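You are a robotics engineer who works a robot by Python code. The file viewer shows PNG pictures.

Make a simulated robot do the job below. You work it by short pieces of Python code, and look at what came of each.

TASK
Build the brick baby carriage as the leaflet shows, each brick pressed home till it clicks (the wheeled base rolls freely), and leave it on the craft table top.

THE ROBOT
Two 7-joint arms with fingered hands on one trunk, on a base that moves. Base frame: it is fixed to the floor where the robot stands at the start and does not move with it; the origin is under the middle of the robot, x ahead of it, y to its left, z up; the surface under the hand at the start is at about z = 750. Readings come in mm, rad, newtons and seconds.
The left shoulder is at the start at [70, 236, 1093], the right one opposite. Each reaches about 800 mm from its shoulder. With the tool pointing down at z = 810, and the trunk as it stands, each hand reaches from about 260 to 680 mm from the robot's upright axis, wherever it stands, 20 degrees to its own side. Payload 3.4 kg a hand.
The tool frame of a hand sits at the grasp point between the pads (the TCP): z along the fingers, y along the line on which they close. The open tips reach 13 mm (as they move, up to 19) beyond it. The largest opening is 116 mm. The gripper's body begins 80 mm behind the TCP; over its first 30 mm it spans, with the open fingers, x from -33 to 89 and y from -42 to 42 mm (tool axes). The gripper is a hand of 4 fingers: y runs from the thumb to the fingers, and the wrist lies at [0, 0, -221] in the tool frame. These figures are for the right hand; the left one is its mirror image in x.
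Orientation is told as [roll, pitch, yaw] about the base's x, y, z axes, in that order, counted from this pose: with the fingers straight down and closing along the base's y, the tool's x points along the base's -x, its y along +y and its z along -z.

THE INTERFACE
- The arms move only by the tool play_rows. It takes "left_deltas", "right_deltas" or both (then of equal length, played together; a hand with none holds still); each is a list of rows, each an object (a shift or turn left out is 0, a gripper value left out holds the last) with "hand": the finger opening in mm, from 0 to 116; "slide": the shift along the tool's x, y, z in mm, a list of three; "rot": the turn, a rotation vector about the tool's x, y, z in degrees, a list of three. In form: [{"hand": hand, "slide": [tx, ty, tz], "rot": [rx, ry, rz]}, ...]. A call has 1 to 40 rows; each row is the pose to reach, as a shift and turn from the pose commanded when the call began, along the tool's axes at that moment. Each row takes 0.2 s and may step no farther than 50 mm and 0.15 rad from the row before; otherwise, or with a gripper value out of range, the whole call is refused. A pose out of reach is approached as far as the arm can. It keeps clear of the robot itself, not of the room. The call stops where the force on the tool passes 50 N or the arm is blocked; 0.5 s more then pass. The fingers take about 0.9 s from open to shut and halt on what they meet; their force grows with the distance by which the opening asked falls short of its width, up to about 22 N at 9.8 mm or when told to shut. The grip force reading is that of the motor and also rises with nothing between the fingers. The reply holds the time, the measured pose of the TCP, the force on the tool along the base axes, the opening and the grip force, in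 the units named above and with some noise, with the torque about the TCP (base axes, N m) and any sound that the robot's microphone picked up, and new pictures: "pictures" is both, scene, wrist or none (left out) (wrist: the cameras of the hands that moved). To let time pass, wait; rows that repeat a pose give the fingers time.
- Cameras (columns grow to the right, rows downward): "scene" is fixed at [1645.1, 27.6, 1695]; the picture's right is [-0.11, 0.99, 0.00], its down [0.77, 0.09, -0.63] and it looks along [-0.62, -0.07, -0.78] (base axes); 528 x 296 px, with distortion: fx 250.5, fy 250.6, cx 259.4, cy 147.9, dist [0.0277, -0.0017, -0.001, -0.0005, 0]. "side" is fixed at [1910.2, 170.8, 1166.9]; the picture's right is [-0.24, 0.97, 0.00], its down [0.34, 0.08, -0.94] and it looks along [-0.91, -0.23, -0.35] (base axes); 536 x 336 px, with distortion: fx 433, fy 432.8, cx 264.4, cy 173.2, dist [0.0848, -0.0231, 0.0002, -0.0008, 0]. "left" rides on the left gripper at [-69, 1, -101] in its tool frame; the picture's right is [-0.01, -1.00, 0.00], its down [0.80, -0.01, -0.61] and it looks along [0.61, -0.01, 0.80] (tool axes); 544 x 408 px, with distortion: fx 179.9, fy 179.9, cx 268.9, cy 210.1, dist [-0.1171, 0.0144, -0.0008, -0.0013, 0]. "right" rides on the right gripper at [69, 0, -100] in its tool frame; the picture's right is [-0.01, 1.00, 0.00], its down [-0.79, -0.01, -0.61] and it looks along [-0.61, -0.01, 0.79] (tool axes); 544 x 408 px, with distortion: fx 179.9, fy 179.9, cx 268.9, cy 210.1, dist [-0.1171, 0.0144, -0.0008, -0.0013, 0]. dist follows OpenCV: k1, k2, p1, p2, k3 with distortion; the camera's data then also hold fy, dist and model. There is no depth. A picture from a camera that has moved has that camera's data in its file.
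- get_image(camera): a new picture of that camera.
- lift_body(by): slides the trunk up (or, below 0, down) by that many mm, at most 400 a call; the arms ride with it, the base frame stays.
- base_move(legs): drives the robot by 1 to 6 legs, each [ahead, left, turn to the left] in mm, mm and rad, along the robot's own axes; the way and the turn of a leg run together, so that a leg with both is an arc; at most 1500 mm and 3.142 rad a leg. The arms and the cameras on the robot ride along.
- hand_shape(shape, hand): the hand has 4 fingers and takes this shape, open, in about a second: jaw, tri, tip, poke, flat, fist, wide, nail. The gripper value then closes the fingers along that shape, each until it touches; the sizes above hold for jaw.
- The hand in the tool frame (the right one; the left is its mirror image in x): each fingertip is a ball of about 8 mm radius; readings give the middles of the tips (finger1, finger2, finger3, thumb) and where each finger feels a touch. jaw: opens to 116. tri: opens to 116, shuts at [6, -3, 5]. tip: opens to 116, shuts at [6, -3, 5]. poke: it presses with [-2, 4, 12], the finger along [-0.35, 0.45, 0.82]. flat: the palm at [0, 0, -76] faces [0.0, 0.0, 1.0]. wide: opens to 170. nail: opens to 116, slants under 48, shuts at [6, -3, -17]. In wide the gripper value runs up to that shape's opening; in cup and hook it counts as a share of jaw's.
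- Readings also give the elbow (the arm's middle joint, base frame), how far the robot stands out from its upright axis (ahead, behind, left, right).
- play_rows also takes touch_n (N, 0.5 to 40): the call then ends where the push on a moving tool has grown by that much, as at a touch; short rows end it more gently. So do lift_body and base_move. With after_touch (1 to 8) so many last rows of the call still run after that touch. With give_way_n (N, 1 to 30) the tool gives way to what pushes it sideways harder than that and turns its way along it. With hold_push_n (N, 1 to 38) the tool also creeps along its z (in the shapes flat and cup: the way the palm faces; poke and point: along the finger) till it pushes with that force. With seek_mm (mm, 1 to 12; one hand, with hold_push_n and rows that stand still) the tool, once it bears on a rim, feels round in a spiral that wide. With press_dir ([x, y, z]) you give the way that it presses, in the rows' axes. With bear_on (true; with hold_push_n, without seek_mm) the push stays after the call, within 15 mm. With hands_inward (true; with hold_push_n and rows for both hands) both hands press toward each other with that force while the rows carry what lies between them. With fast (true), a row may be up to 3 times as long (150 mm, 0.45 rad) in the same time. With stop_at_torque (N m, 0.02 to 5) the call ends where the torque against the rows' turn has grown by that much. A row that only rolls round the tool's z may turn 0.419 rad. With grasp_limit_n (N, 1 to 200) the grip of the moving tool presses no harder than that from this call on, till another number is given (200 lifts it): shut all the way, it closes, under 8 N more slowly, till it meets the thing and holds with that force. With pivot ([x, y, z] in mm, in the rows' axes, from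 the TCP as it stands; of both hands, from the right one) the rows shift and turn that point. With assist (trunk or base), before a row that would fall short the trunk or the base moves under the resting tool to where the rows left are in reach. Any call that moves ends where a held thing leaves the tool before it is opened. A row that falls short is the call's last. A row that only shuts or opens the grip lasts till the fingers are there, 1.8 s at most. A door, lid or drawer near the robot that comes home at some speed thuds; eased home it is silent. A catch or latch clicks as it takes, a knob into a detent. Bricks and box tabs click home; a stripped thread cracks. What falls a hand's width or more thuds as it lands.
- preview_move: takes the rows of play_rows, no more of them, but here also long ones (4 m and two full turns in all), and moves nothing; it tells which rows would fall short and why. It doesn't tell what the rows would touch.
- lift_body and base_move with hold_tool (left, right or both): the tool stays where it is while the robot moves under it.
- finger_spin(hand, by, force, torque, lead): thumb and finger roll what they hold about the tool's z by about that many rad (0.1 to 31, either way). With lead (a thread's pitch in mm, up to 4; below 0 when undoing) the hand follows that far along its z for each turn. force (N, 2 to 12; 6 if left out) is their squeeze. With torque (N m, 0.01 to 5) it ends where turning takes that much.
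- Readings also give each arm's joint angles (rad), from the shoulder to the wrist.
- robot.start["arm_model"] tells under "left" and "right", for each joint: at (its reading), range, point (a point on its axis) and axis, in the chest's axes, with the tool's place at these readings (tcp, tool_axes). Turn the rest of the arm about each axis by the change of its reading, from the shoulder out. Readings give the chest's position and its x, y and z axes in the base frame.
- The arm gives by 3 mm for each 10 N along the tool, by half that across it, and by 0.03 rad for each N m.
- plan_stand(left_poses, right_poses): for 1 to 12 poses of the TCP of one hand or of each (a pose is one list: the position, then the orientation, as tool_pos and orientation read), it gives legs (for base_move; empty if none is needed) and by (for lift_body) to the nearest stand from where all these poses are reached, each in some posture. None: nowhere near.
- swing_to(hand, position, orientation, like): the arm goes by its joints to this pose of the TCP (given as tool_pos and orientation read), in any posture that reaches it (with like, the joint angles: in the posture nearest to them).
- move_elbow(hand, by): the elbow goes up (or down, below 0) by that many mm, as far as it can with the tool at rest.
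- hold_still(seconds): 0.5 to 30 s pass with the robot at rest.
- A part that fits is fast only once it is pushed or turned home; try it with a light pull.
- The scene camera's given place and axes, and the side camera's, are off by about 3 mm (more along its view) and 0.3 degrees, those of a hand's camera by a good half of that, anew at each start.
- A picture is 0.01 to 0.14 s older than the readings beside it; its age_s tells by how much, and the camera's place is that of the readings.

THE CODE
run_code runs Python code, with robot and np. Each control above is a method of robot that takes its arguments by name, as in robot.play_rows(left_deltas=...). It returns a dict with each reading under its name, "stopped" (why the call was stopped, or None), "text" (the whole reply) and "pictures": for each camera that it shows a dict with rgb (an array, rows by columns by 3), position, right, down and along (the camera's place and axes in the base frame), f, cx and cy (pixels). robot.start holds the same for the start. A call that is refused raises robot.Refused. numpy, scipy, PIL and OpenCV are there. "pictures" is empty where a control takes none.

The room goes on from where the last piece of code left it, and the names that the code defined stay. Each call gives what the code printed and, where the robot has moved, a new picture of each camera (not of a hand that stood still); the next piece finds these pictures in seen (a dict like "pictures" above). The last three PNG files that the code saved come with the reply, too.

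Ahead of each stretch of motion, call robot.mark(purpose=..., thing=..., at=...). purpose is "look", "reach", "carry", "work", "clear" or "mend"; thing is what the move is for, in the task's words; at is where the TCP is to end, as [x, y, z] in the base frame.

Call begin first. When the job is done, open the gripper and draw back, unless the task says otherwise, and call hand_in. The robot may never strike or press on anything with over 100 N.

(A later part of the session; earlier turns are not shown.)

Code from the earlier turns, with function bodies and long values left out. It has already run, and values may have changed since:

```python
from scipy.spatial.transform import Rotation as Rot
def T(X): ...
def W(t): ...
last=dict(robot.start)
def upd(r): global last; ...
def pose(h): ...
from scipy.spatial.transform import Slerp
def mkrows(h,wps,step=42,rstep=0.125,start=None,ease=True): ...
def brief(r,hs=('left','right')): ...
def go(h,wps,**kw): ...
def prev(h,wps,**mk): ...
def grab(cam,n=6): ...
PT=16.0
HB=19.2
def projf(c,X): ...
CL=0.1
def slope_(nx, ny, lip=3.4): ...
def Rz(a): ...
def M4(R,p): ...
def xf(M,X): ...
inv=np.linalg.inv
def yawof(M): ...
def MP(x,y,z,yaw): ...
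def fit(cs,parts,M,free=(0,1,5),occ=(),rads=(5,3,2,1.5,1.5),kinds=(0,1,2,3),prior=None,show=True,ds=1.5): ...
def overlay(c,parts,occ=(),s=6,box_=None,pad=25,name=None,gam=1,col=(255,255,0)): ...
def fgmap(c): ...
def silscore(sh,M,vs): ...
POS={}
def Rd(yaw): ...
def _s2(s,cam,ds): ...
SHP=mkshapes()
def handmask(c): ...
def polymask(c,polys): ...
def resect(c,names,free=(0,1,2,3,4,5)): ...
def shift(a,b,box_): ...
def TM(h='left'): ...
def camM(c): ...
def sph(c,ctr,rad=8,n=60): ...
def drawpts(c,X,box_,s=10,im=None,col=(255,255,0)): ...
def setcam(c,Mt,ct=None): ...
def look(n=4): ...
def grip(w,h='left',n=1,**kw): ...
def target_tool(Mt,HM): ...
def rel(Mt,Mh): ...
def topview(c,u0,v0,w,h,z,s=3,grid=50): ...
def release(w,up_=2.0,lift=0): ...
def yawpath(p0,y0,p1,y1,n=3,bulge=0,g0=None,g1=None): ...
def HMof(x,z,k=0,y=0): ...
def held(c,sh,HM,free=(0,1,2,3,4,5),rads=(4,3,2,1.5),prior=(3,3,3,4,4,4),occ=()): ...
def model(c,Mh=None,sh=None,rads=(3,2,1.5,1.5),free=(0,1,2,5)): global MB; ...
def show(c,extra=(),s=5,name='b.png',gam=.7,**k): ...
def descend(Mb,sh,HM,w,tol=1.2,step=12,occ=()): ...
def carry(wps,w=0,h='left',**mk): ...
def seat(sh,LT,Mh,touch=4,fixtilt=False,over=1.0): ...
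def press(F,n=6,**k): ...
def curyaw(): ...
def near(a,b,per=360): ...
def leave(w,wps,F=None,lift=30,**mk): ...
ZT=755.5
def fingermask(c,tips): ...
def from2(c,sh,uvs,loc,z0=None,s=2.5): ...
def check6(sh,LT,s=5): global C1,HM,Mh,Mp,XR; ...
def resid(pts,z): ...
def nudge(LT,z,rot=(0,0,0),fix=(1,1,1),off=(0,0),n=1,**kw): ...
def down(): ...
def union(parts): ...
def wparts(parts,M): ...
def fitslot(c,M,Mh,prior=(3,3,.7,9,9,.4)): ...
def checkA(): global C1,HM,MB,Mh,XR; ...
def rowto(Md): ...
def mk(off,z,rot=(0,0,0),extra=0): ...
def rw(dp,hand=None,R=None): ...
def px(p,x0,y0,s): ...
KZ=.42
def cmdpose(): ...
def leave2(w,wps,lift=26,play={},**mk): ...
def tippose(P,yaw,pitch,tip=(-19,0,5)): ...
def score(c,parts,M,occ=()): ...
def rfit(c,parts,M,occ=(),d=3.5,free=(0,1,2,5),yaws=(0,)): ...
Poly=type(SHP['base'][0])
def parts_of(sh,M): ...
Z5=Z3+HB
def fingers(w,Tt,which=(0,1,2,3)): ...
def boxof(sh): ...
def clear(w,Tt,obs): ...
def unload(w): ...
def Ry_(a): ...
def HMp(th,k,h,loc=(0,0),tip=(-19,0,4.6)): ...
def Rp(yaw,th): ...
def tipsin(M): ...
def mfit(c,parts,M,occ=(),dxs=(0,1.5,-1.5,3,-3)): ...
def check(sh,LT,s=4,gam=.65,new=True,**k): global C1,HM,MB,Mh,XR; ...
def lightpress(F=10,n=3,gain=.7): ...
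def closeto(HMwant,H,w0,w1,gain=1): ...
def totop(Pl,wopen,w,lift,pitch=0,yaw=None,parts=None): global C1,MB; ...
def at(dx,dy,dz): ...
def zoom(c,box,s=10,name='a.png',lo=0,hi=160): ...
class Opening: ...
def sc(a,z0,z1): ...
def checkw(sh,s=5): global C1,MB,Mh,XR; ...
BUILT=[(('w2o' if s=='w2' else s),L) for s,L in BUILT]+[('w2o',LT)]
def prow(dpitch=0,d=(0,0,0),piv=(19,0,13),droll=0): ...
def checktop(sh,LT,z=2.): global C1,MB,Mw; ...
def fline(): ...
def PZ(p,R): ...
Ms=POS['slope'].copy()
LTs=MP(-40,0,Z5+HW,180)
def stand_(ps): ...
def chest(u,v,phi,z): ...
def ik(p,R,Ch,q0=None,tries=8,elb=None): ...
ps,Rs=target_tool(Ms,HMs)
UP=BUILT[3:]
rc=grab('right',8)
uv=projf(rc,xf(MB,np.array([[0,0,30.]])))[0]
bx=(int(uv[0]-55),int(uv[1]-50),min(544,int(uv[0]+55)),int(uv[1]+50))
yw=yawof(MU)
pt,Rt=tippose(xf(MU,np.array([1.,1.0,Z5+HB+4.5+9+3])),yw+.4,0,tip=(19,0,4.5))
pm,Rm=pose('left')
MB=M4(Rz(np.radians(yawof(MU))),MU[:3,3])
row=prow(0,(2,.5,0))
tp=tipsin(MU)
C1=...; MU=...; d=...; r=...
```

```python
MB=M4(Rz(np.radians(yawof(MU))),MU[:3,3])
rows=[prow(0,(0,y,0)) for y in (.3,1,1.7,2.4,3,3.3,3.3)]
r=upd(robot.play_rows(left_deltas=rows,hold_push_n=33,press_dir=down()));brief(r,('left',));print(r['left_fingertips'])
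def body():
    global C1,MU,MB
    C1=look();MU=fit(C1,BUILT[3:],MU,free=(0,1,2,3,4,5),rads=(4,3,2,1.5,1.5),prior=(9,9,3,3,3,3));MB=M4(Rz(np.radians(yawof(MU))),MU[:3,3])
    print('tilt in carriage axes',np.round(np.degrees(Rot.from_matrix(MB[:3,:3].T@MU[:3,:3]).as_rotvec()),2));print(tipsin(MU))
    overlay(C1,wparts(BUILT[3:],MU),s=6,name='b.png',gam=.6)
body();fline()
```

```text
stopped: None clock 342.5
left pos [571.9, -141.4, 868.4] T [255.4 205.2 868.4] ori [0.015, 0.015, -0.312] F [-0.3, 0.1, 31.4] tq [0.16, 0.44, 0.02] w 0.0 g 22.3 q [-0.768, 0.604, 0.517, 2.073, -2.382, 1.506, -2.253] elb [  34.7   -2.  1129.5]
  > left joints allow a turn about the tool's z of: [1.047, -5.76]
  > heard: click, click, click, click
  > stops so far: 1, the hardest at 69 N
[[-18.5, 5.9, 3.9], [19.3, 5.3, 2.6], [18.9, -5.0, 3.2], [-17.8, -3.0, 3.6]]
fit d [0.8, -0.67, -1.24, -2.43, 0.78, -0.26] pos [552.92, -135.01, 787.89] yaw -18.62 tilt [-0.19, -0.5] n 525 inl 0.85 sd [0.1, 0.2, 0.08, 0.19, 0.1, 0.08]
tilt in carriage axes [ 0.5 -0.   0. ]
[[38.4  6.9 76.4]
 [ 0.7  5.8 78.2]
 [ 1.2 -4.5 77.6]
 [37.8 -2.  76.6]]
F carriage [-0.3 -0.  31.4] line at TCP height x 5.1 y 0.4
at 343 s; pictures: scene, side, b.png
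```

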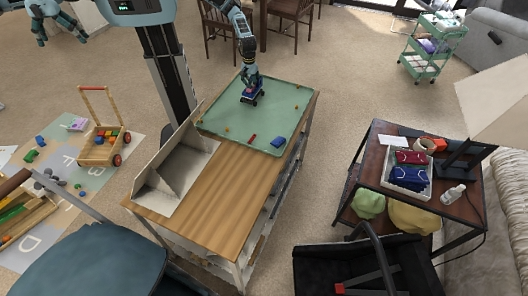

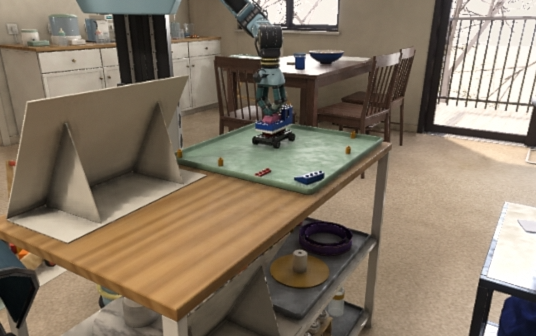

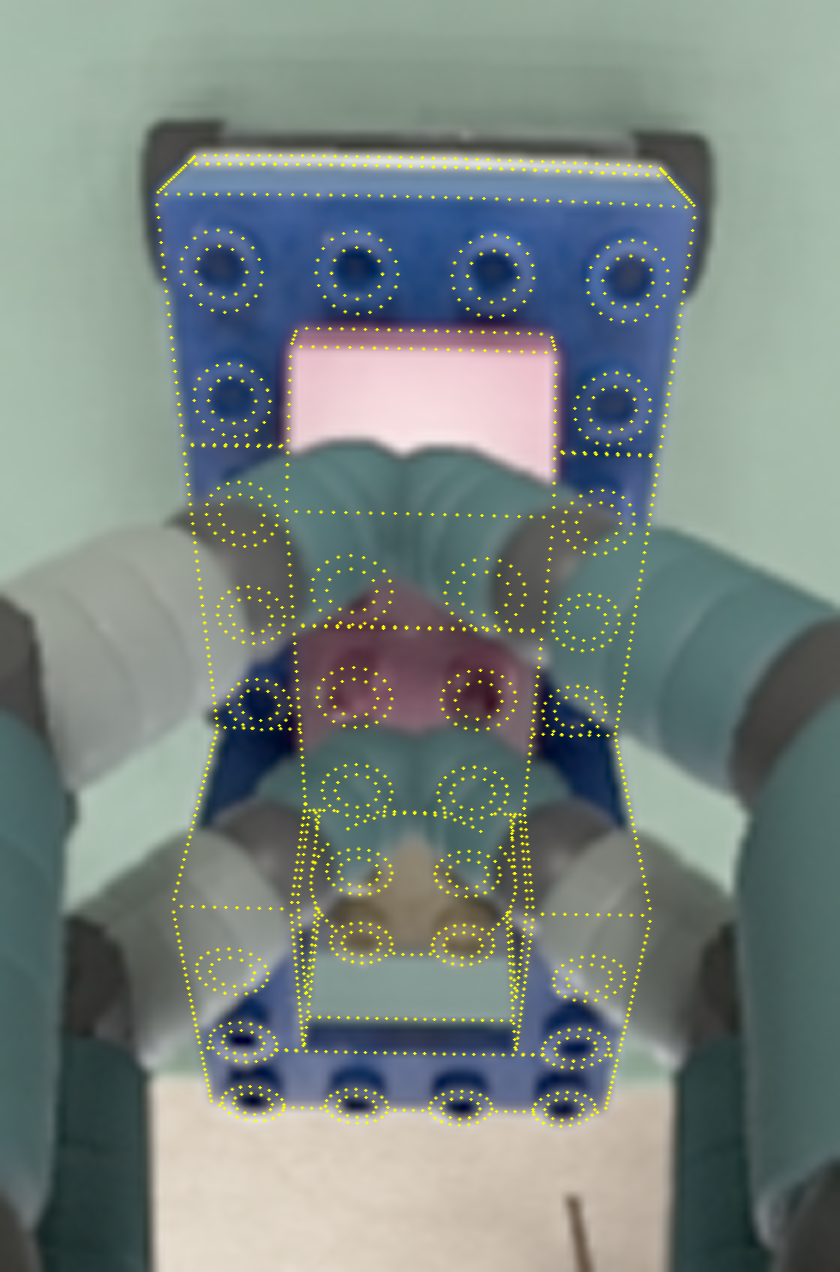

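```python
def leave3(w,wps,lift=26,play={},wait=1,**mk):
    """unload with the opening unchanged, then open, rise and go on"""
    pm,R=pose('left');pc,_=cmdpose();u=pm[2]-pc[2]
    def rw(dz): return {'slide':[float(x) for x in R.T@np.array([0,0,dz])]}
    pre=[rw(u*f) for f in ((.35,.7) if u>4 else (.6,))]+[rw(u+.3)]+[rw(u+1.)]*wait
    last['left_gripper_width']=w
    rows=mkrows('left',[(pm+[0,0,lift],R,w)]+wps,start=(pm+[0,0,1.],R),**mk)
    off=R.T@(pm+[0,0,1.]-pc)
    for x in rows:x['slide']=[float(a) for a in np.array(x['slide'])+off]
    r=upd(robot.play_rows(left_deltas=pre+rows,**play));brief(r,('left',));return r
MB[2,3]=787.5
pm,Rm=pose('left');print(KZ)
mid=W([410,365,880.])
robot.mark(purpose='reach',thing='blue slope brick',at=[float(x) for x in ps])
r=leave3(12,[(pm+(mid-pm)*.4*[1,1,0]+[0,0,30],Rd(8),50),(mid,Rd(48),78)],lift=20)
```

```text
0.42
stopped: None clock 346.0
left pos [766.1, -36.5, 880.3] T [406.8 365.7 880.3] ori [-0.017, 0.011, 0.836] F [0.0, 0.1, 0.3] tq [0.0, 0.04, -0.02] w 78.4 g 0.1 q [0.279, 0.717, 0.014, 1.253, -2.442, 1.618, -1.241] elb [ 211.2  133.3 1112.3]
  > left joints allow a turn about the tool's z of: [1.92, -4.363]
  > stops so far: 1, the hardest at 69 N
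at 346 s; pictures: scene, right, left, side
```

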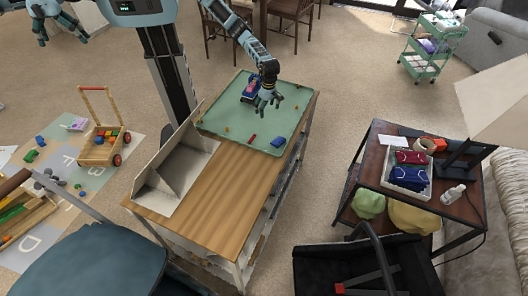

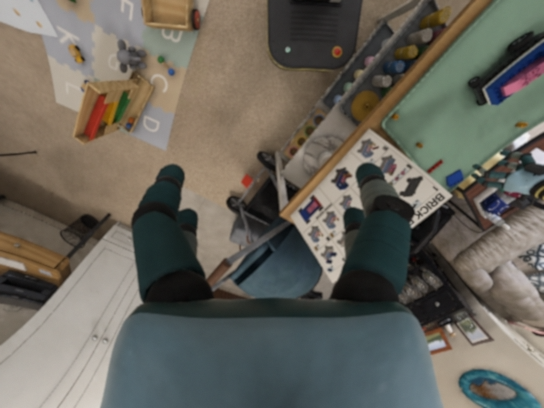

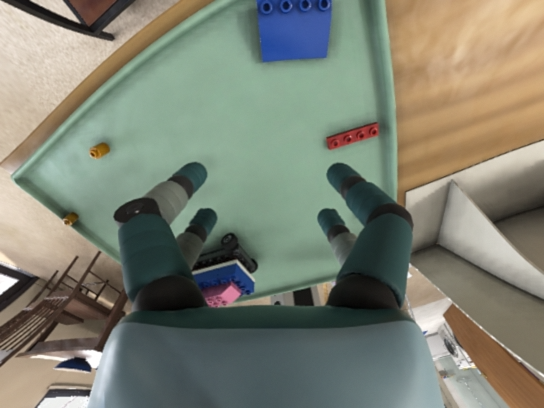

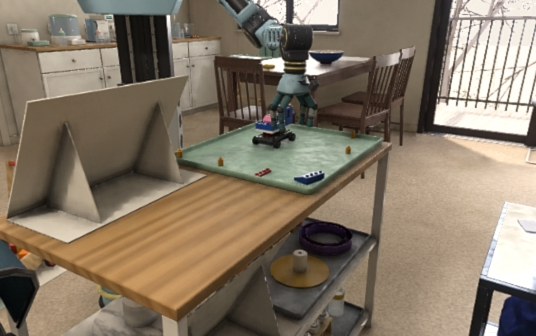

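```python
c=look();CV1=c
best=None
for lip in (3.4,5,6.4,8):
    SHP['s34']=slope_(3,4,lip);M=rfit(c,'s34',Ms,free=(0,1,5));sc_=score(c,'s34',M);print(lip,sc_)
    if best is None or sc_>best[0]: best=(sc_,lip,M)
SHP['s34']=slope_(3,4,best[1]);Ms=best[2]
Mr_=POS['redplate'].copy();Mr_[2,3]=ZT;Mr_=rfit(c,'p41',Mr_,free=(0,1,5));POS['redplate']=Mr_;print(T(Mr_[:3,3]))
overlay(c,[('s34',Ms),('p41',Mr_)],s=6,name='a.png',gam=.7)
r=upd(robot.lift_body(by=-225,hold_tool='left'));brief(r,('left',));print(last['chest position'])
```

```text
Traceback (most recent call last):
  File "code208", line 5, in <module>
    SHP['s34']=slope_(3,4,lip);M=rfit(c,'s34',Ms,free=(0,1,5));sc_=score(c,'s34',M);print(lip,sc_)
               ~~~~~~^^^^^^^^^
  File "code10", line 57, in slope_
    return [Poly([(x,y,z) for y in(-b,b) for x,z in[(-a,0),(a,0),(a,lip),(-a+PT,HB),(-a,HB)]])]+studs(nx,ny,HB,0)
                                                                                                ~~~~~^^^^^^^^^^^^
TypeError: 'list' object is not callable
at 346 s; pictures: none, as the robot has not moved
```

```python
STUD34=SHP['s34'][1:]
def slope34(lip):
    a=24-CL;b=32-CL
    return [Poly([(x,y,z) for y in(-b,b) for x,z in[(-a,0),(a,0),(a,lip),(-a+PT,HB),(-a,HB)]])]+STUD34
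best=None
for lip in (3.4,5,6.4,8):
    SHP['s34']=slope34(lip);M=rfit(c,'s34',Ms,free=(0,1,5));sc_=score(c,'s34',M);print(lip,sc_)
    if best is None or sc_>best[0]: best=(sc_,lip,M)
SHP['s34']=slope34(best[1]);Ms=best[2]
Mr_=POS['redplate'].copy();Mr_[2,3]=ZT;Mr_=rfit(c,'p41',Mr_,free=(0,1,5));POS['redplate']=Mr_;print(T(Mr_[:3,3]))
overlay(c,[('s34',Ms),('p41',Mr_)],s=6,name='a.png',gam=.7)
r=upd(robot.lift_body(by=-225,hold_tool='left'));brief(r,('left',));print(last['chest position'])
```

```text
fit d [-0.0, 0.0, 0.0, 0.0, 0.0, -0.01] pos [860.97, 29.51, 755.5] yaw -126.38 tilt [0.0, 0.0] n 161 inl 0.94 sd [0.06, 0.06, 0.14]
score 0.67
3.4 0.6712791628106118
fit d [-0.03, 0.02, 0.0, 0.0, 0.0, -0.01] pos [860.89, 29.51, 755.5] yaw -126.40 tilt [0.0, 0.0] n 162 inl 0.96 sd [0.06, 0.06, 0.14]
score 0.68
5 0.6762817151433127
fit d [-0.02, 0.01, 0.0, 0.0, 0.0, 0.02] pos [860.81, 29.52, 755.5] yaw -126.46 tilt [0.0, 0.0] n 162 inl 0.95 sd [0.06, 0.06, 0.14]
score 0.66
6.4 0.6610579489164978
fit d [-0.03, 0.01, 0.0, 0.0, 0.0, 0.02] pos [860.74, 29.55, 755.5] yaw -126.55 tilt [0.0, 0.0] n 164 inl 0.85 sd [0.06, 0.06, 0.15]
score 0.62
8 0.6205753644879378
fit d [-0.0, -0.0, 0.0, 0.0, 0.0, 0.02] pos [854.27, -98.0, 755.5] yaw -21.88 tilt [0.0, 0.0] n 196 inl 0.77 sd [0.11, 0.08, 0.19]
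score 0.72
[509.9 335.  755.5]
stopped: None clock 349.9
left pos [766.1, -36.6, 880.8] T [406.9 365.6 880.8] ori [-0.02, 0.01, 0.834] F [-0.7, -0.3, 0.3] tq [0.01, 0.0, -0.02] w 78.5 g 0.1 q [0.595, 1.084, -0.136, 1.51, -2.025, 2.011, -1.007] elb [185.6 188.8 983.7]
  > stops so far: 1, the hardest at 69 N
[478.3, -638.4, 1076.8]
at 350 s; pictures: scene, right, side, a.png
```

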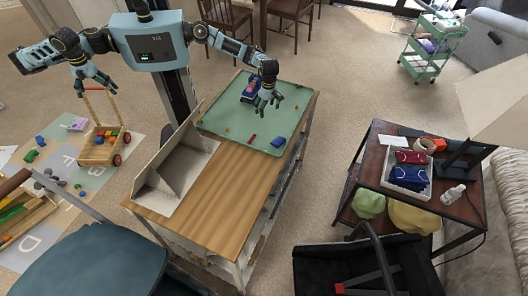

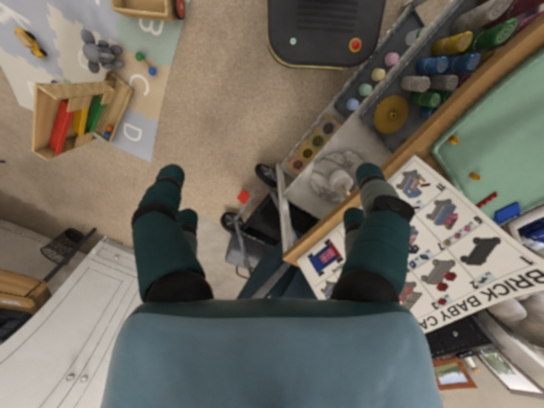

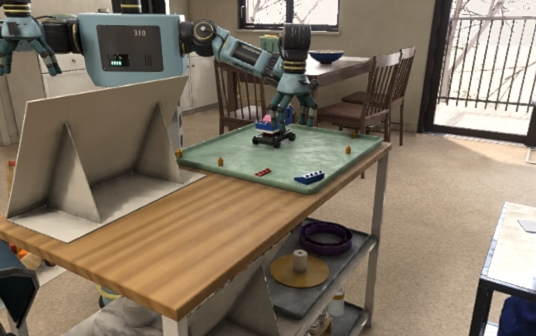

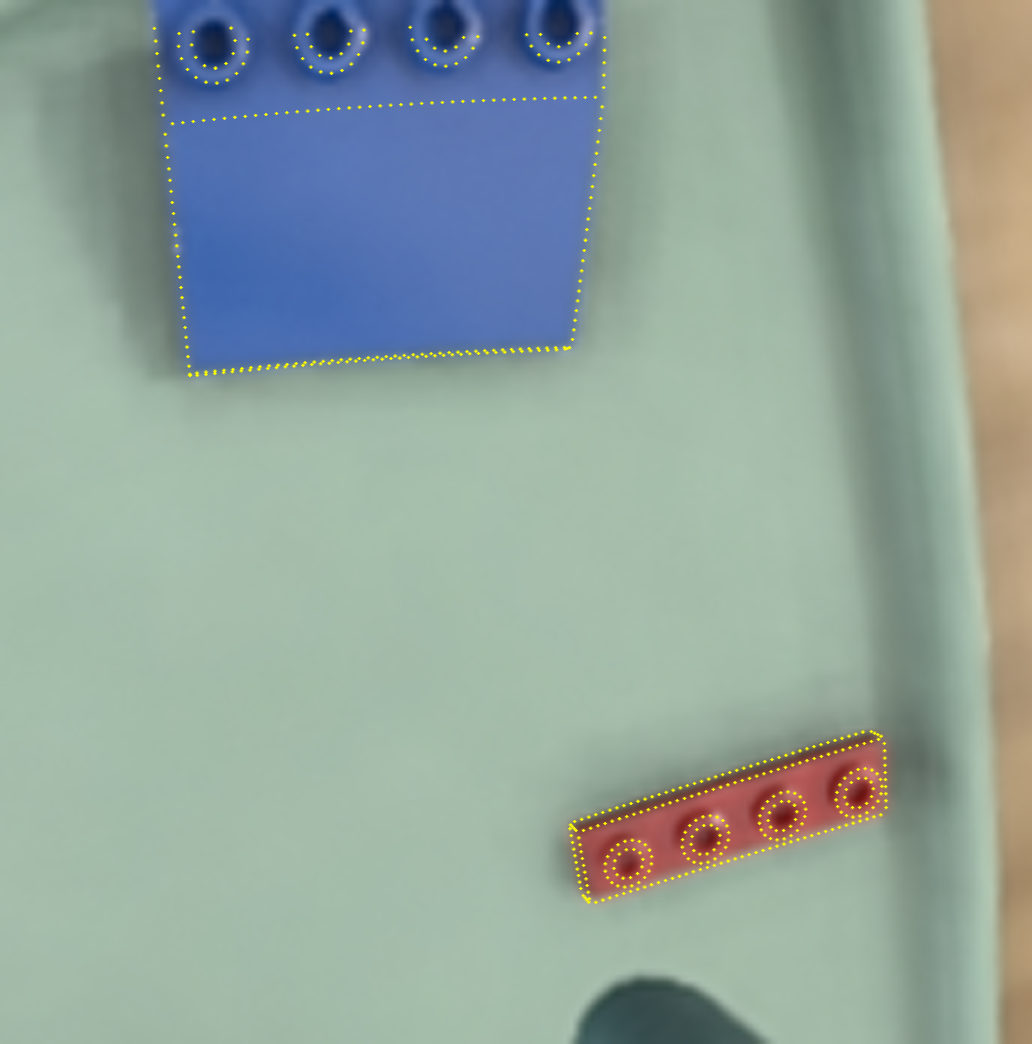

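```python
HMs=HMp(1.5,180,12.0,loc=(-6,0),tip=(-18.6,0,4.7))
ps,Rs=target_tool(Ms,HMs);pm,Rm=pose('left')
wps=[(ps+[0,0,45],Rs,78),(ps+[0,0,26],Rs,78)]
pr_=prev('left',wps+[(ps,Rs,78)])
if 'every row is in reach' in pr_['text']:
    r=go('left',wps,step=30)
    c=look();Mb=fit(c,'s34',Ms,rads=(5,4,3,2,1.5));Mb=fit(c,'s34',Mb,free=(0,1,2,5),rads=(2,1.5,1.5));print(score(c,'s34',Mb))
    overlay(c,[('s34',Mb)],s=6,name='a.png',gam=.7)
```

```text
every row is in reach
left fingertips at the last pose, as now bent (base frame): [[826.0, 64.0, 768.0], [804.0, 33.0, 768.0], [879.0, -22.0, 768.0], [901.0, 8.0, 767.0]]
stopped: None clock 352.0
left pos [853.3, 20.9, 798.5] T [471.6 447.6 798.5] ori [0.005, 0.024, 0.938] F [-0.6, 0.7, 0.6] tq [-0.01, 0.0, 0.0] w 78.5 g 0.0 q [1.141, 0.766, -0.632, 0.641, -2.253, 1.686, -1.229] elb [ 304.7  196.  1008.2]
  > left joints allow a turn about the tool's z of: [1.745, -4.363]
  > stops so far: 1, the hardest at 69 N
fit d [-0.67, -1.5, 0.0, 0.0, 0.0, 0.03] pos [860.22, 28.01, 755.5] yaw -126.37 tilt [0.0, 0.0] n 227 inl 0.72 sd [0.05, 0.04, 0.12]
fit d [-0.04, -0.11, -0.41, 0.0, 0.0, 0.0] pos [860.19, 27.9, 755.09] yaw -126.37 tilt [0.0, 0.0] n 227 inl 0.74 sd [0.05, 0.06, 0.17, 0.12]
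0.5692690863936991
at 352 s; pictures: scene, left, side, a.png
```

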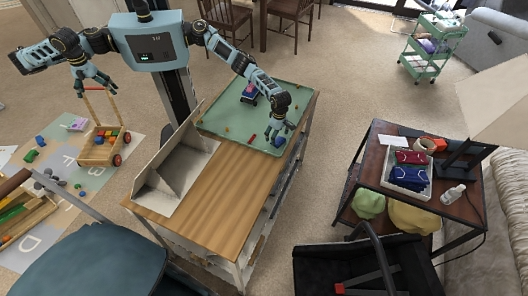

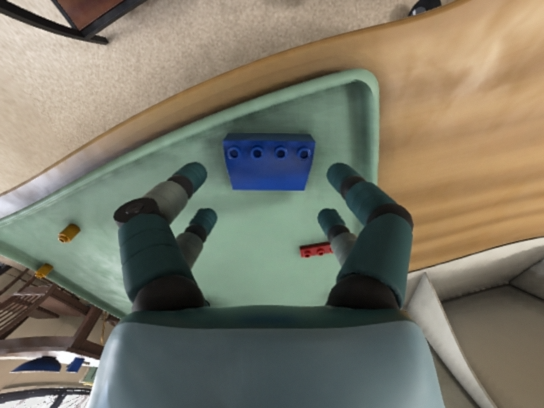

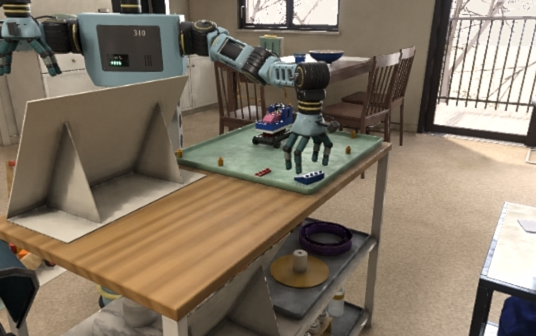

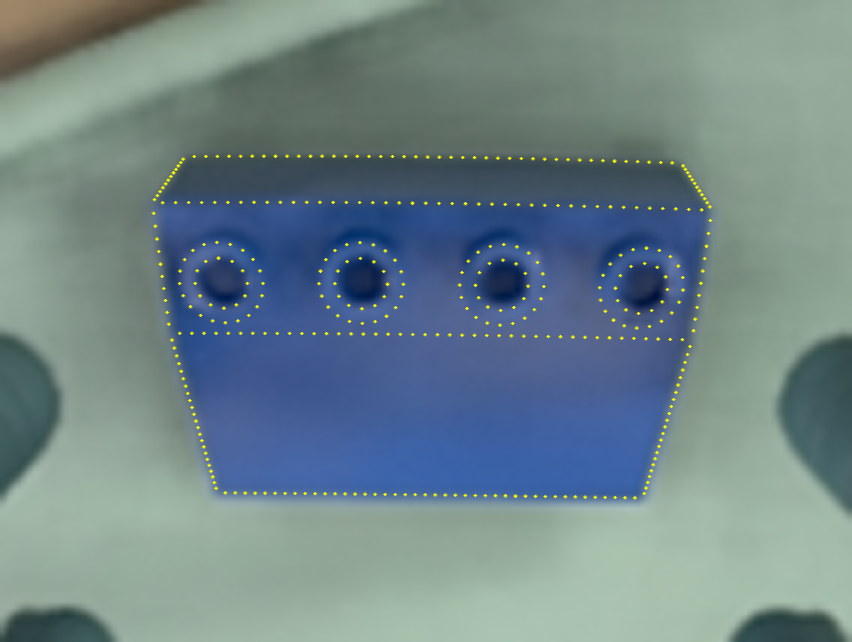

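```python
best=None
for lip in (3.4,5,6.4,7.5,9):
    SHP['s34']=slope34(lip);M=fit(c,'s34',Mb,free=(0,1,2,5),rads=(2.5,2,1.5,1.5),show=False);sc_=score(c,'s34',M);print(lip,round(sc_,3),np.round(M[:3,3],2))
    if best is None or sc_>best[0]: best=(sc_,lip,M)
LIP=6.4;SHP['s34']=slope34(LIP);Mb=fit(c,'s34',Mb,rads=(2.5,2,1.5,1.5));Mb[2,3]=ZT
c,M,H=descend(Mb,'s34',HMs,76)
overlay(c,[('s34',M)],s=7,name='a.png',gam=.7,pad=35);print(tipsin(M))
```

```text
3.4 0.52 [860.2  27.9 755.2]
5 0.569 [860.2  27.9 755.1]
6.4 0.696 [860.1  27.8 754.7]
7.5 0.706 [860.1  27.7 753.9]
9 0.556 [860.   27.6 753.2]
fit d [0.03, 0.03, 0.0, 0.0, 0.0, -0.02] pos [860.21, 27.93, 755.09] yaw -126.39 tilt [0.0, 0.0] n 225 inl 0.93 sd [0.04, 0.04, 0.11]
stopped: None clock 353.2
left pos [851.6, 19.1, 773.1] T [470.6 445.4 773.1] ori [0.005, 0.024, 0.938] F [0.7, 0.4, 0.3] tq [0.03, 0.01, -0.02] w 76.0 g 0.2 q [1.093, 0.759, -0.634, 0.634, -2.241, 1.634, -1.227] elb [ 305.1  194.8 1002.8]
  > left joints allow a turn about the tool's z of: [1.745, -4.363]
  > stops so far: 1, the hardest at 69 N
fit d [-0.13, 0.42, 0.0, 0.0, 0.0, -0.07] pos [860.09, 28.35, 755.5] yaw -126.46 tilt [0.0, 0.0] n 209 inl 0.85 sd [0.04, 0.04, 0.11]
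fit d [0.05, 0.08, 0.29, 0.0, 0.0, 0.04] pos [860.14, 28.43, 755.79] yaw -126.42 tilt [0.0, 0.0] n 209 inl 0.89 sd [0.05, 0.05, 0.11, 0.11]
  before closing: in tool [-12.98, -1.46, 17.0] want [-12.9   0.   16.9]
[[ -6.6 -47.   12.3]
 [ 31.4 -47.1  13.2]
 [ 32.2  44.7  11.6]
 [ -5.5  44.   11.9]]
at 353 s; pictures: scene, left, side, a.png
```

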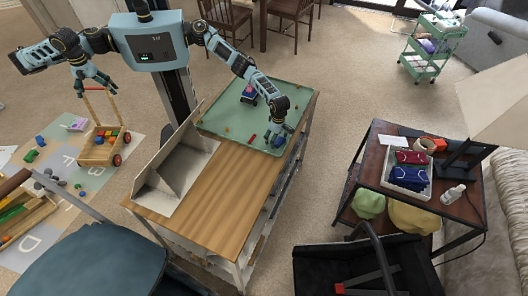

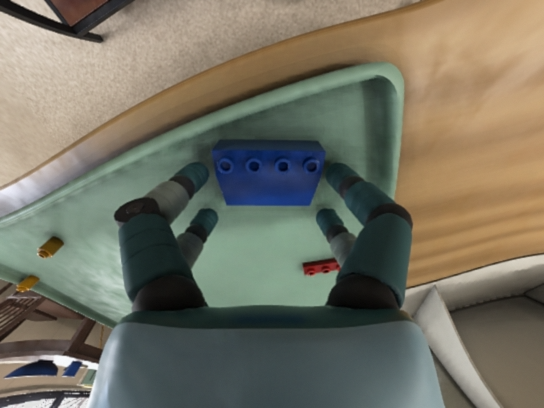

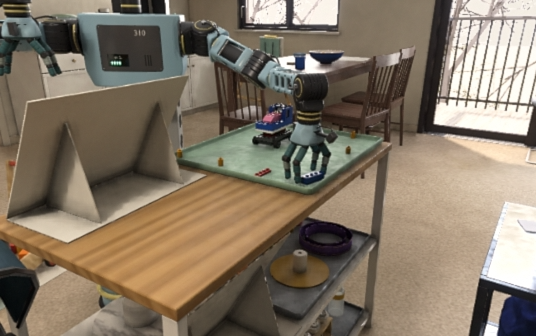

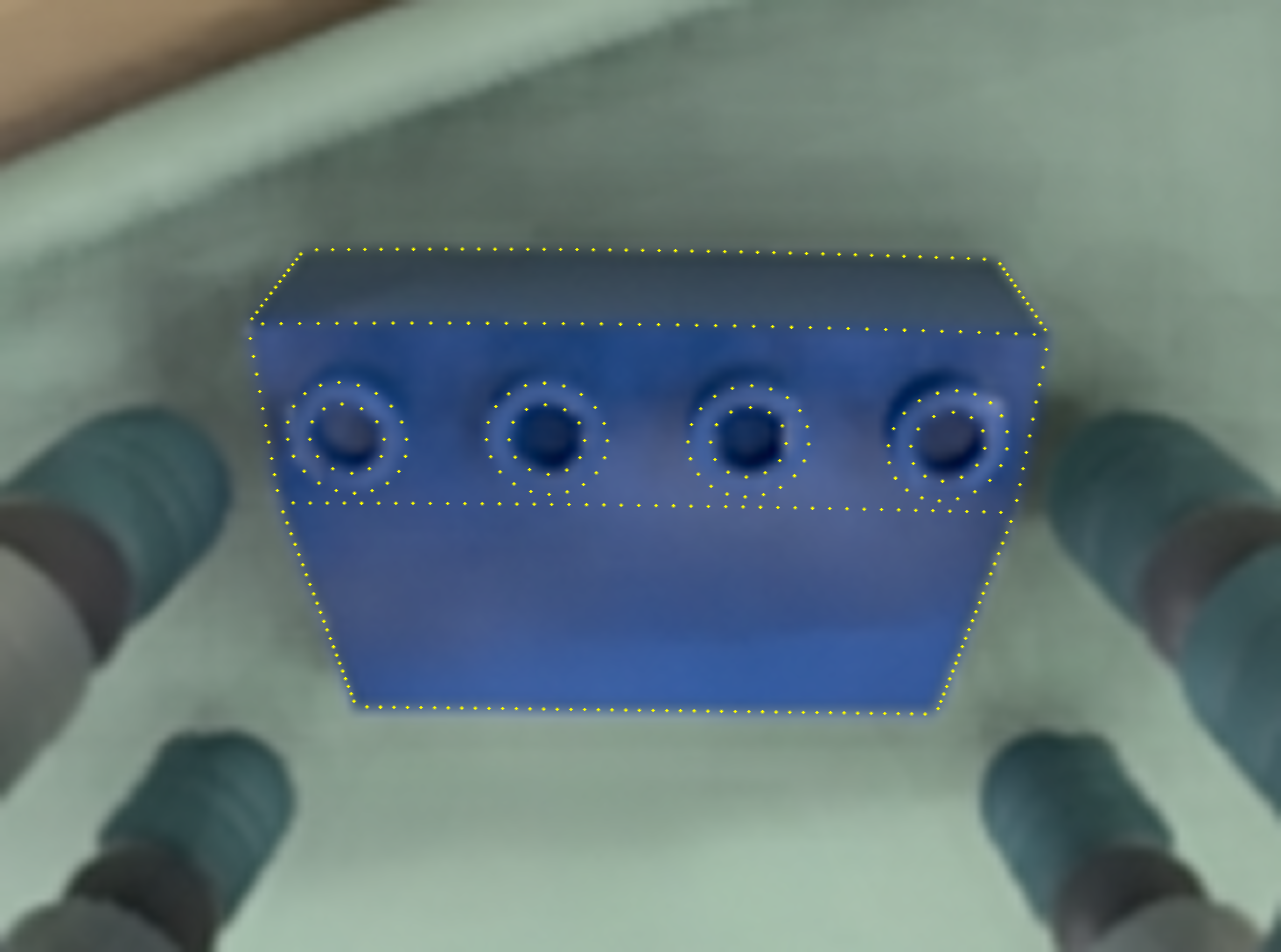

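```python
r=closeto(HMs,H,70,46)
c=look();Mh,HM=held(c,'s34',inv(c['TM'])@M,rads=(4,3,2,1.5,1.2))
overlay(c,[('s34',Mh)],s=7,name='a.png',gam=.7,pad=35)
print(tipsin(Mh))
```

```text
stopped: None clock 355.0
left pos [851.7, 19.0, 773.3] T [470.7 445.3 773.3] ori [0.005, 0.024, 0.938] F [-0.9, -0.5, -0.1] tq [0.03, 0.01, 0.0] w 49.1 g 4.6 q [1.093, 0.759, -0.634, 0.634, -2.241, 1.634, -1.227] elb [ 305.1  194.8 1002.8]
  > left_mean force: [-0.36, -0.04, 0.07]
  > left_touch: [[-19.3, 32.4, 5.5], -, -, [-19.2, -32.5, 4.0]]
  > right_mean force: [0.09, 0.11, -0.25]
  > left joints allow a turn about the tool's z of: [1.745, -4.363]
  > stops so far: 1, the hardest at 69 N
[[-18.6, 37.0, 5.3], [18.8, 18.1, 2.0], [18.6, -19.0, 2.6], [-17.9, -37.2, 4.4]]
fit d [-0.6, 0.22, 0.37, -0.58, 0.1, -0.0] pos [859.54, 28.65, 756.16] yaw -126.42 tilt [0.1, 0.58] n 183 inl 0.94 sd [0.06, 0.07, 0.13, 0.18, 0.2, 0.13]
  in tool [-12.82, -0.7, 16.84] drot [0.26, 0.53, 0.01]
[[ -5.8 -37.6  11.8]
 [ 31.5 -18.6  15.5]
 [ 31.2  18.5  14.5]
 [ -5.4  36.6  12. ]]
at 355 s; pictures: scene, left, side, a.png
```

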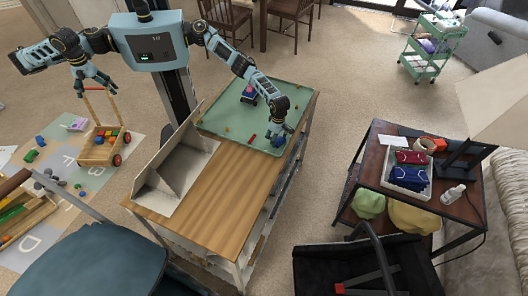

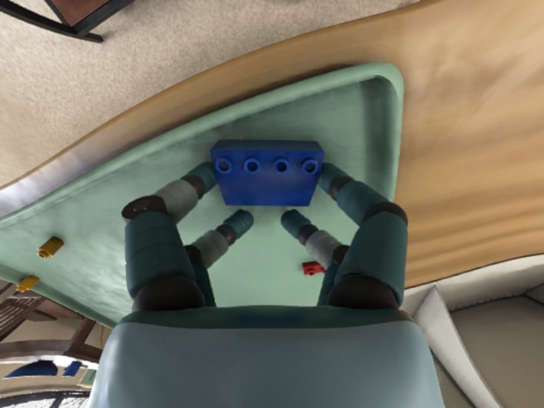

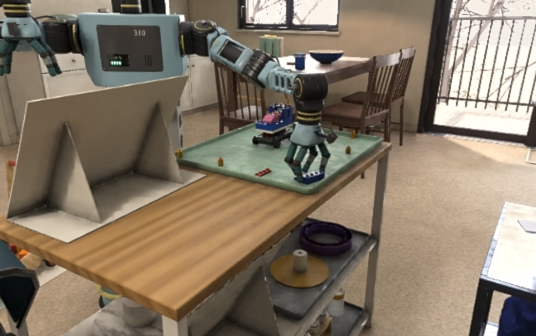

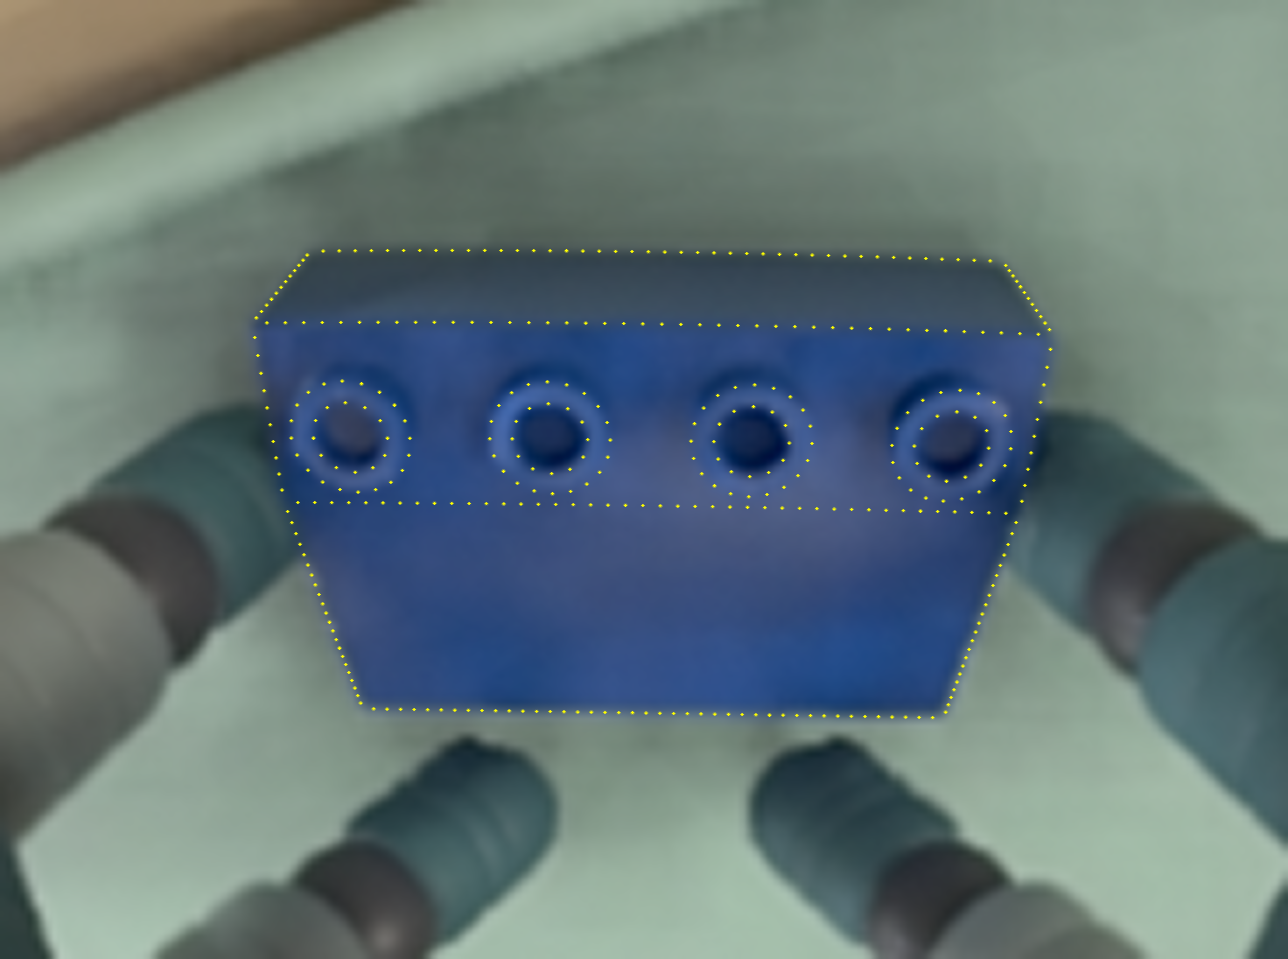

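```python
LT=LTs
robot.mark(purpose='carry',thing='blue slope brick',at=[float(x) for x in at(0,0,0)[0]])
pm,Rm=pose('left')
r=carry([(pm+[0,0,3],Rm)],w=0);print(r['left_fingertips'])
r=upd(robot.lift_body(by=225));brief(r,('left',));print(last['chest position'],r['left_fingertips'])
c=look();Mh,HM=held(c,'s34',HM,rads=(3,2,1.5,1.2))
overlay(c,[('s34',Mh)],s=7,name='a.png',gam=.7,pad=35)
pm,Rm=pose('left');pf,Rf=at(0,0,11)
sl=Slerp([0,1],Rot.from_matrix([Rm,Rf]))
wps=[(pm+(pf-pm)*[.55,.55,.45],sl(.55).as_matrix()),(pm+(pf-pm)*[.93,.93,0]+[0,0,pf[2]+20-pm[2]],sl(.97).as_matrix()),(pf+[0,0,6],Rf),(pf,Rf)]
prev('left',wps,step=36)
```

```text
stopped: None clock 355.8
left pos [853.0, 19.2, 775.5] T [471.9 445.9 775.5] ori [0.005, 0.024, 0.938] F [-0.8, 0.1, 0.4] tq [-0.01, 0.01, 0.01] w 44.7 g 22.2 q [1.098, 0.761, -0.635, 0.637, -2.239, 1.641, -1.225] elb [ 303.1  193.5 1002.3]
  > left_touch: [[-19.0, 32.2, 5.1], -, -, [-19.3, -32.0, 4.6]]
  > left joints allow a turn about the tool's z of: [1.745, -4.363]
  > stops so far: 1, the hardest at 69 N
[[-18.6, 37.0, 5.3], [18.7, 6.7, -4.0], [19.2, -6.3, -2.0], [-17.1, -35.8, 3.3]]
stopped: None clock 359.8
left pos [853.0, 17.7, 1000.6] T [ 472.3  444.5 1000.6] ori [-0.003, 0.03, 0.936] F [0.6, -0.5, 0.3] tq [0.0, 0.01, 0.0] w 44.6 g 22.4 q [1.098, 0.756, -0.62, 0.627, -2.246, 1.644, -1.236] elb [ 305.1  193.6 1226.2]
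  > left_touch: [[-19.1, 31.5, 5.5], -, -, [-19.3, -31.6, 3.4]]
  > stops so far: 1, the hardest at 69 N
[477.8, -637.2, 1301.6] [[-18.6, 37.0, 5.3], [18.7, 6.7, -4.0], [19.2, -6.3, -2.0], [-17.1, -35.8, 3.3]]
fit d [-0.27, 0.14, 0.08, 0.08, -0.02, -0.02] pos [860.63, 27.31, 983.47] yaw -126.55 tilt [-0.08, 1.05] n 184 inl 0.96 sd [0.06, 0.06, 0.13, 0.17, 0.2, 0.12]
  in tool [-12.77, -0.4, 16.76] drot [-0.03, -0.07, 0.02]
every row is in reach
left fingertips at the last pose, as now bent (base frame): [[533.0, -88.0, 892.0], [487.0, -105.0, 900.0], [483.0, -117.0, 899.0], [509.0, -157.0, 892.0]]
at 360 s; pictures: scene, right, left, side, a.png
```

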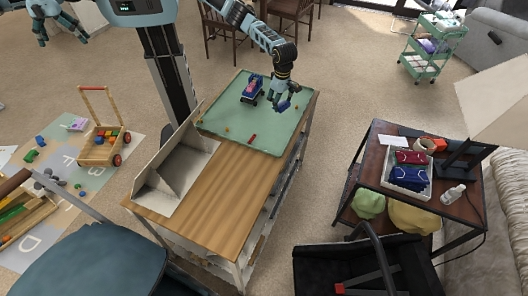

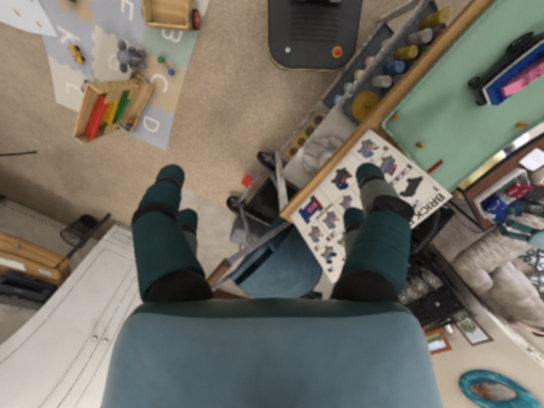

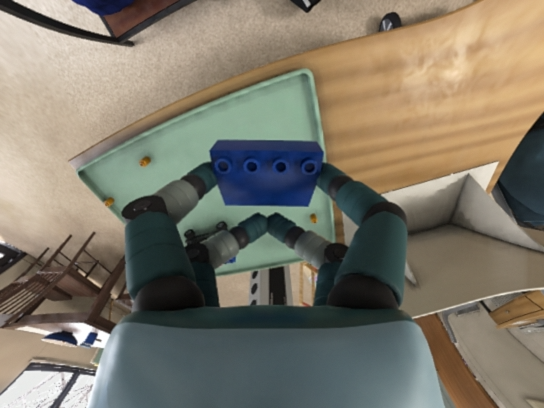

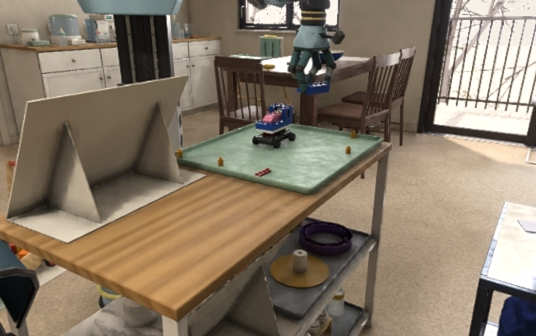

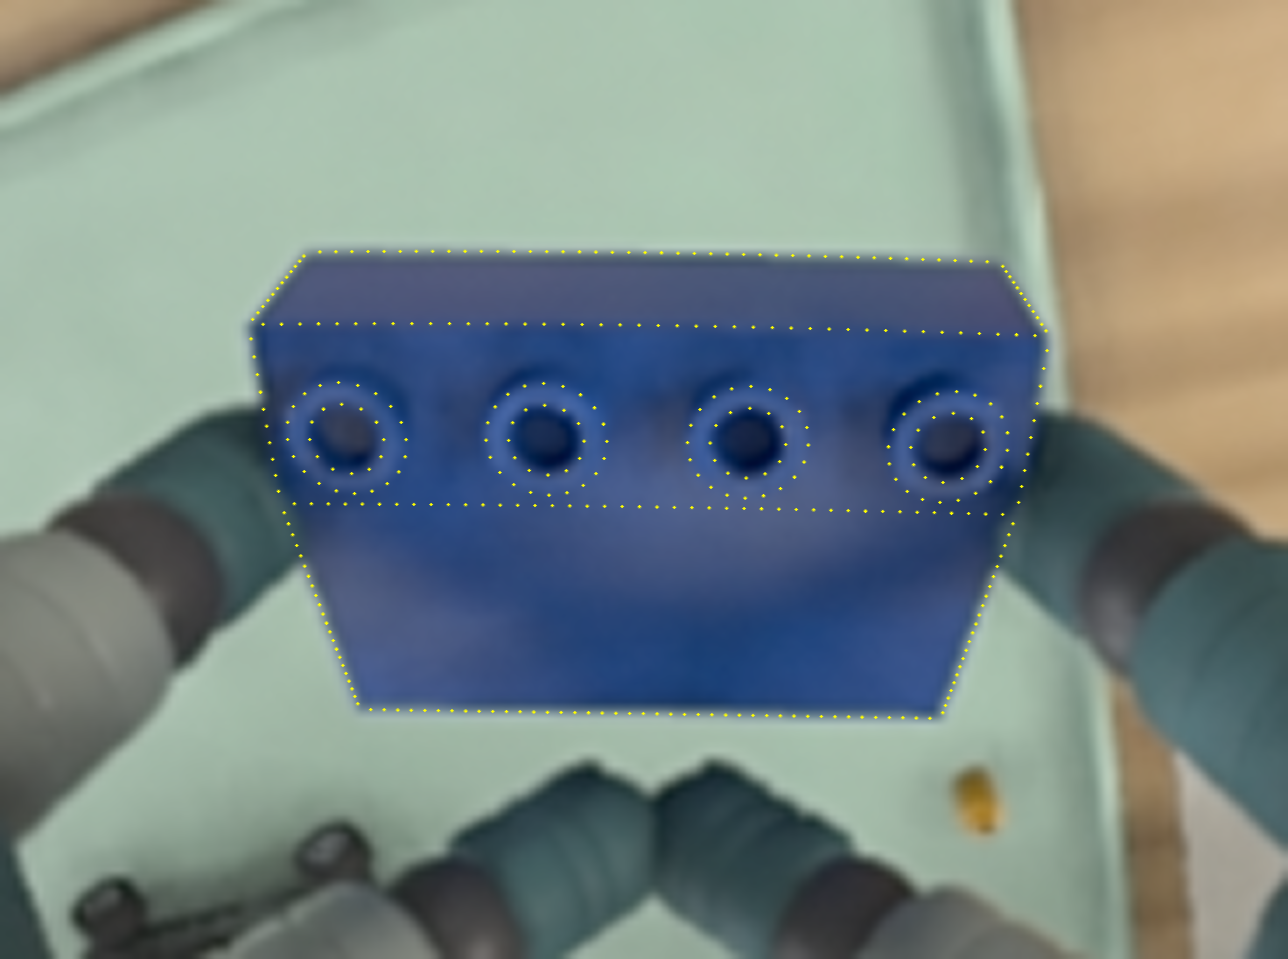

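```python
r=carry(wps,w=0,step=36)
C1=look();Mh,HM=held(C1,'s34',HM,rads=(2,1.5,1.2),prior=(1,1,1,1,1,1))
MB=rfit(C1,BUILT,MB,occ=[('s34',Mh)]);XR=rel(MB@LT,Mh)
overlay(C1,wparts(BUILT,MB)+[('s34',Mh)],s=6,name='b.png',gam=.6)
```

```text
stopped: None clock 362.9
left pos [502.2, -117.7, 895.8] T [181.8 205.8 895.8] ori [0.016, 0.013, -0.322] F [1.0, -0.1, -0.8] tq [0.03, 0.02, 0.0] w 44.7 g 22.1 q [-0.019, 2.073, -1.206, 2.147, -1.794, 0.312, -1.775] elb [ 108.4  151.7 1412.2]
  > left_touch: [[-18.7, 31.6, 4.0], -, -, [-18.8, -30.9, 3.9]]
  > left joints allow a turn about the tool's z of: [2.443, -4.887]
  > stops so far: 1, the hardest at 69 N
fit d [0.47, 0.28, -0.02, 0.13, -0.3, 0.09] pos [514.53, -121.52, 878.85] yaw 161.44 tilt [-0.59, -0.46] n 193 inl 0.87 sd [0.07, 0.06, 0.13, 0.2, 0.14, 0.11]
  in tool [-13.12, 0.01, 16.78] drot [-0.22, -0.24, -0.09]
fit d [-0.0, 0.02, -0.45, 0.0, 0.0, 0.02] pos [551.89, -135.15, 787.05] yaw -18.46 tilt [0.0, 0.0] n 672 inl 0.80 sd [0.02, 0.03, 0.1, 0.04]
score 0.68
REL pos [-0.24, -1.09, 8.6] rot [-0.63, 0.42, -0.09]
at 363 s; pictures: scene, left, side, b.png
```

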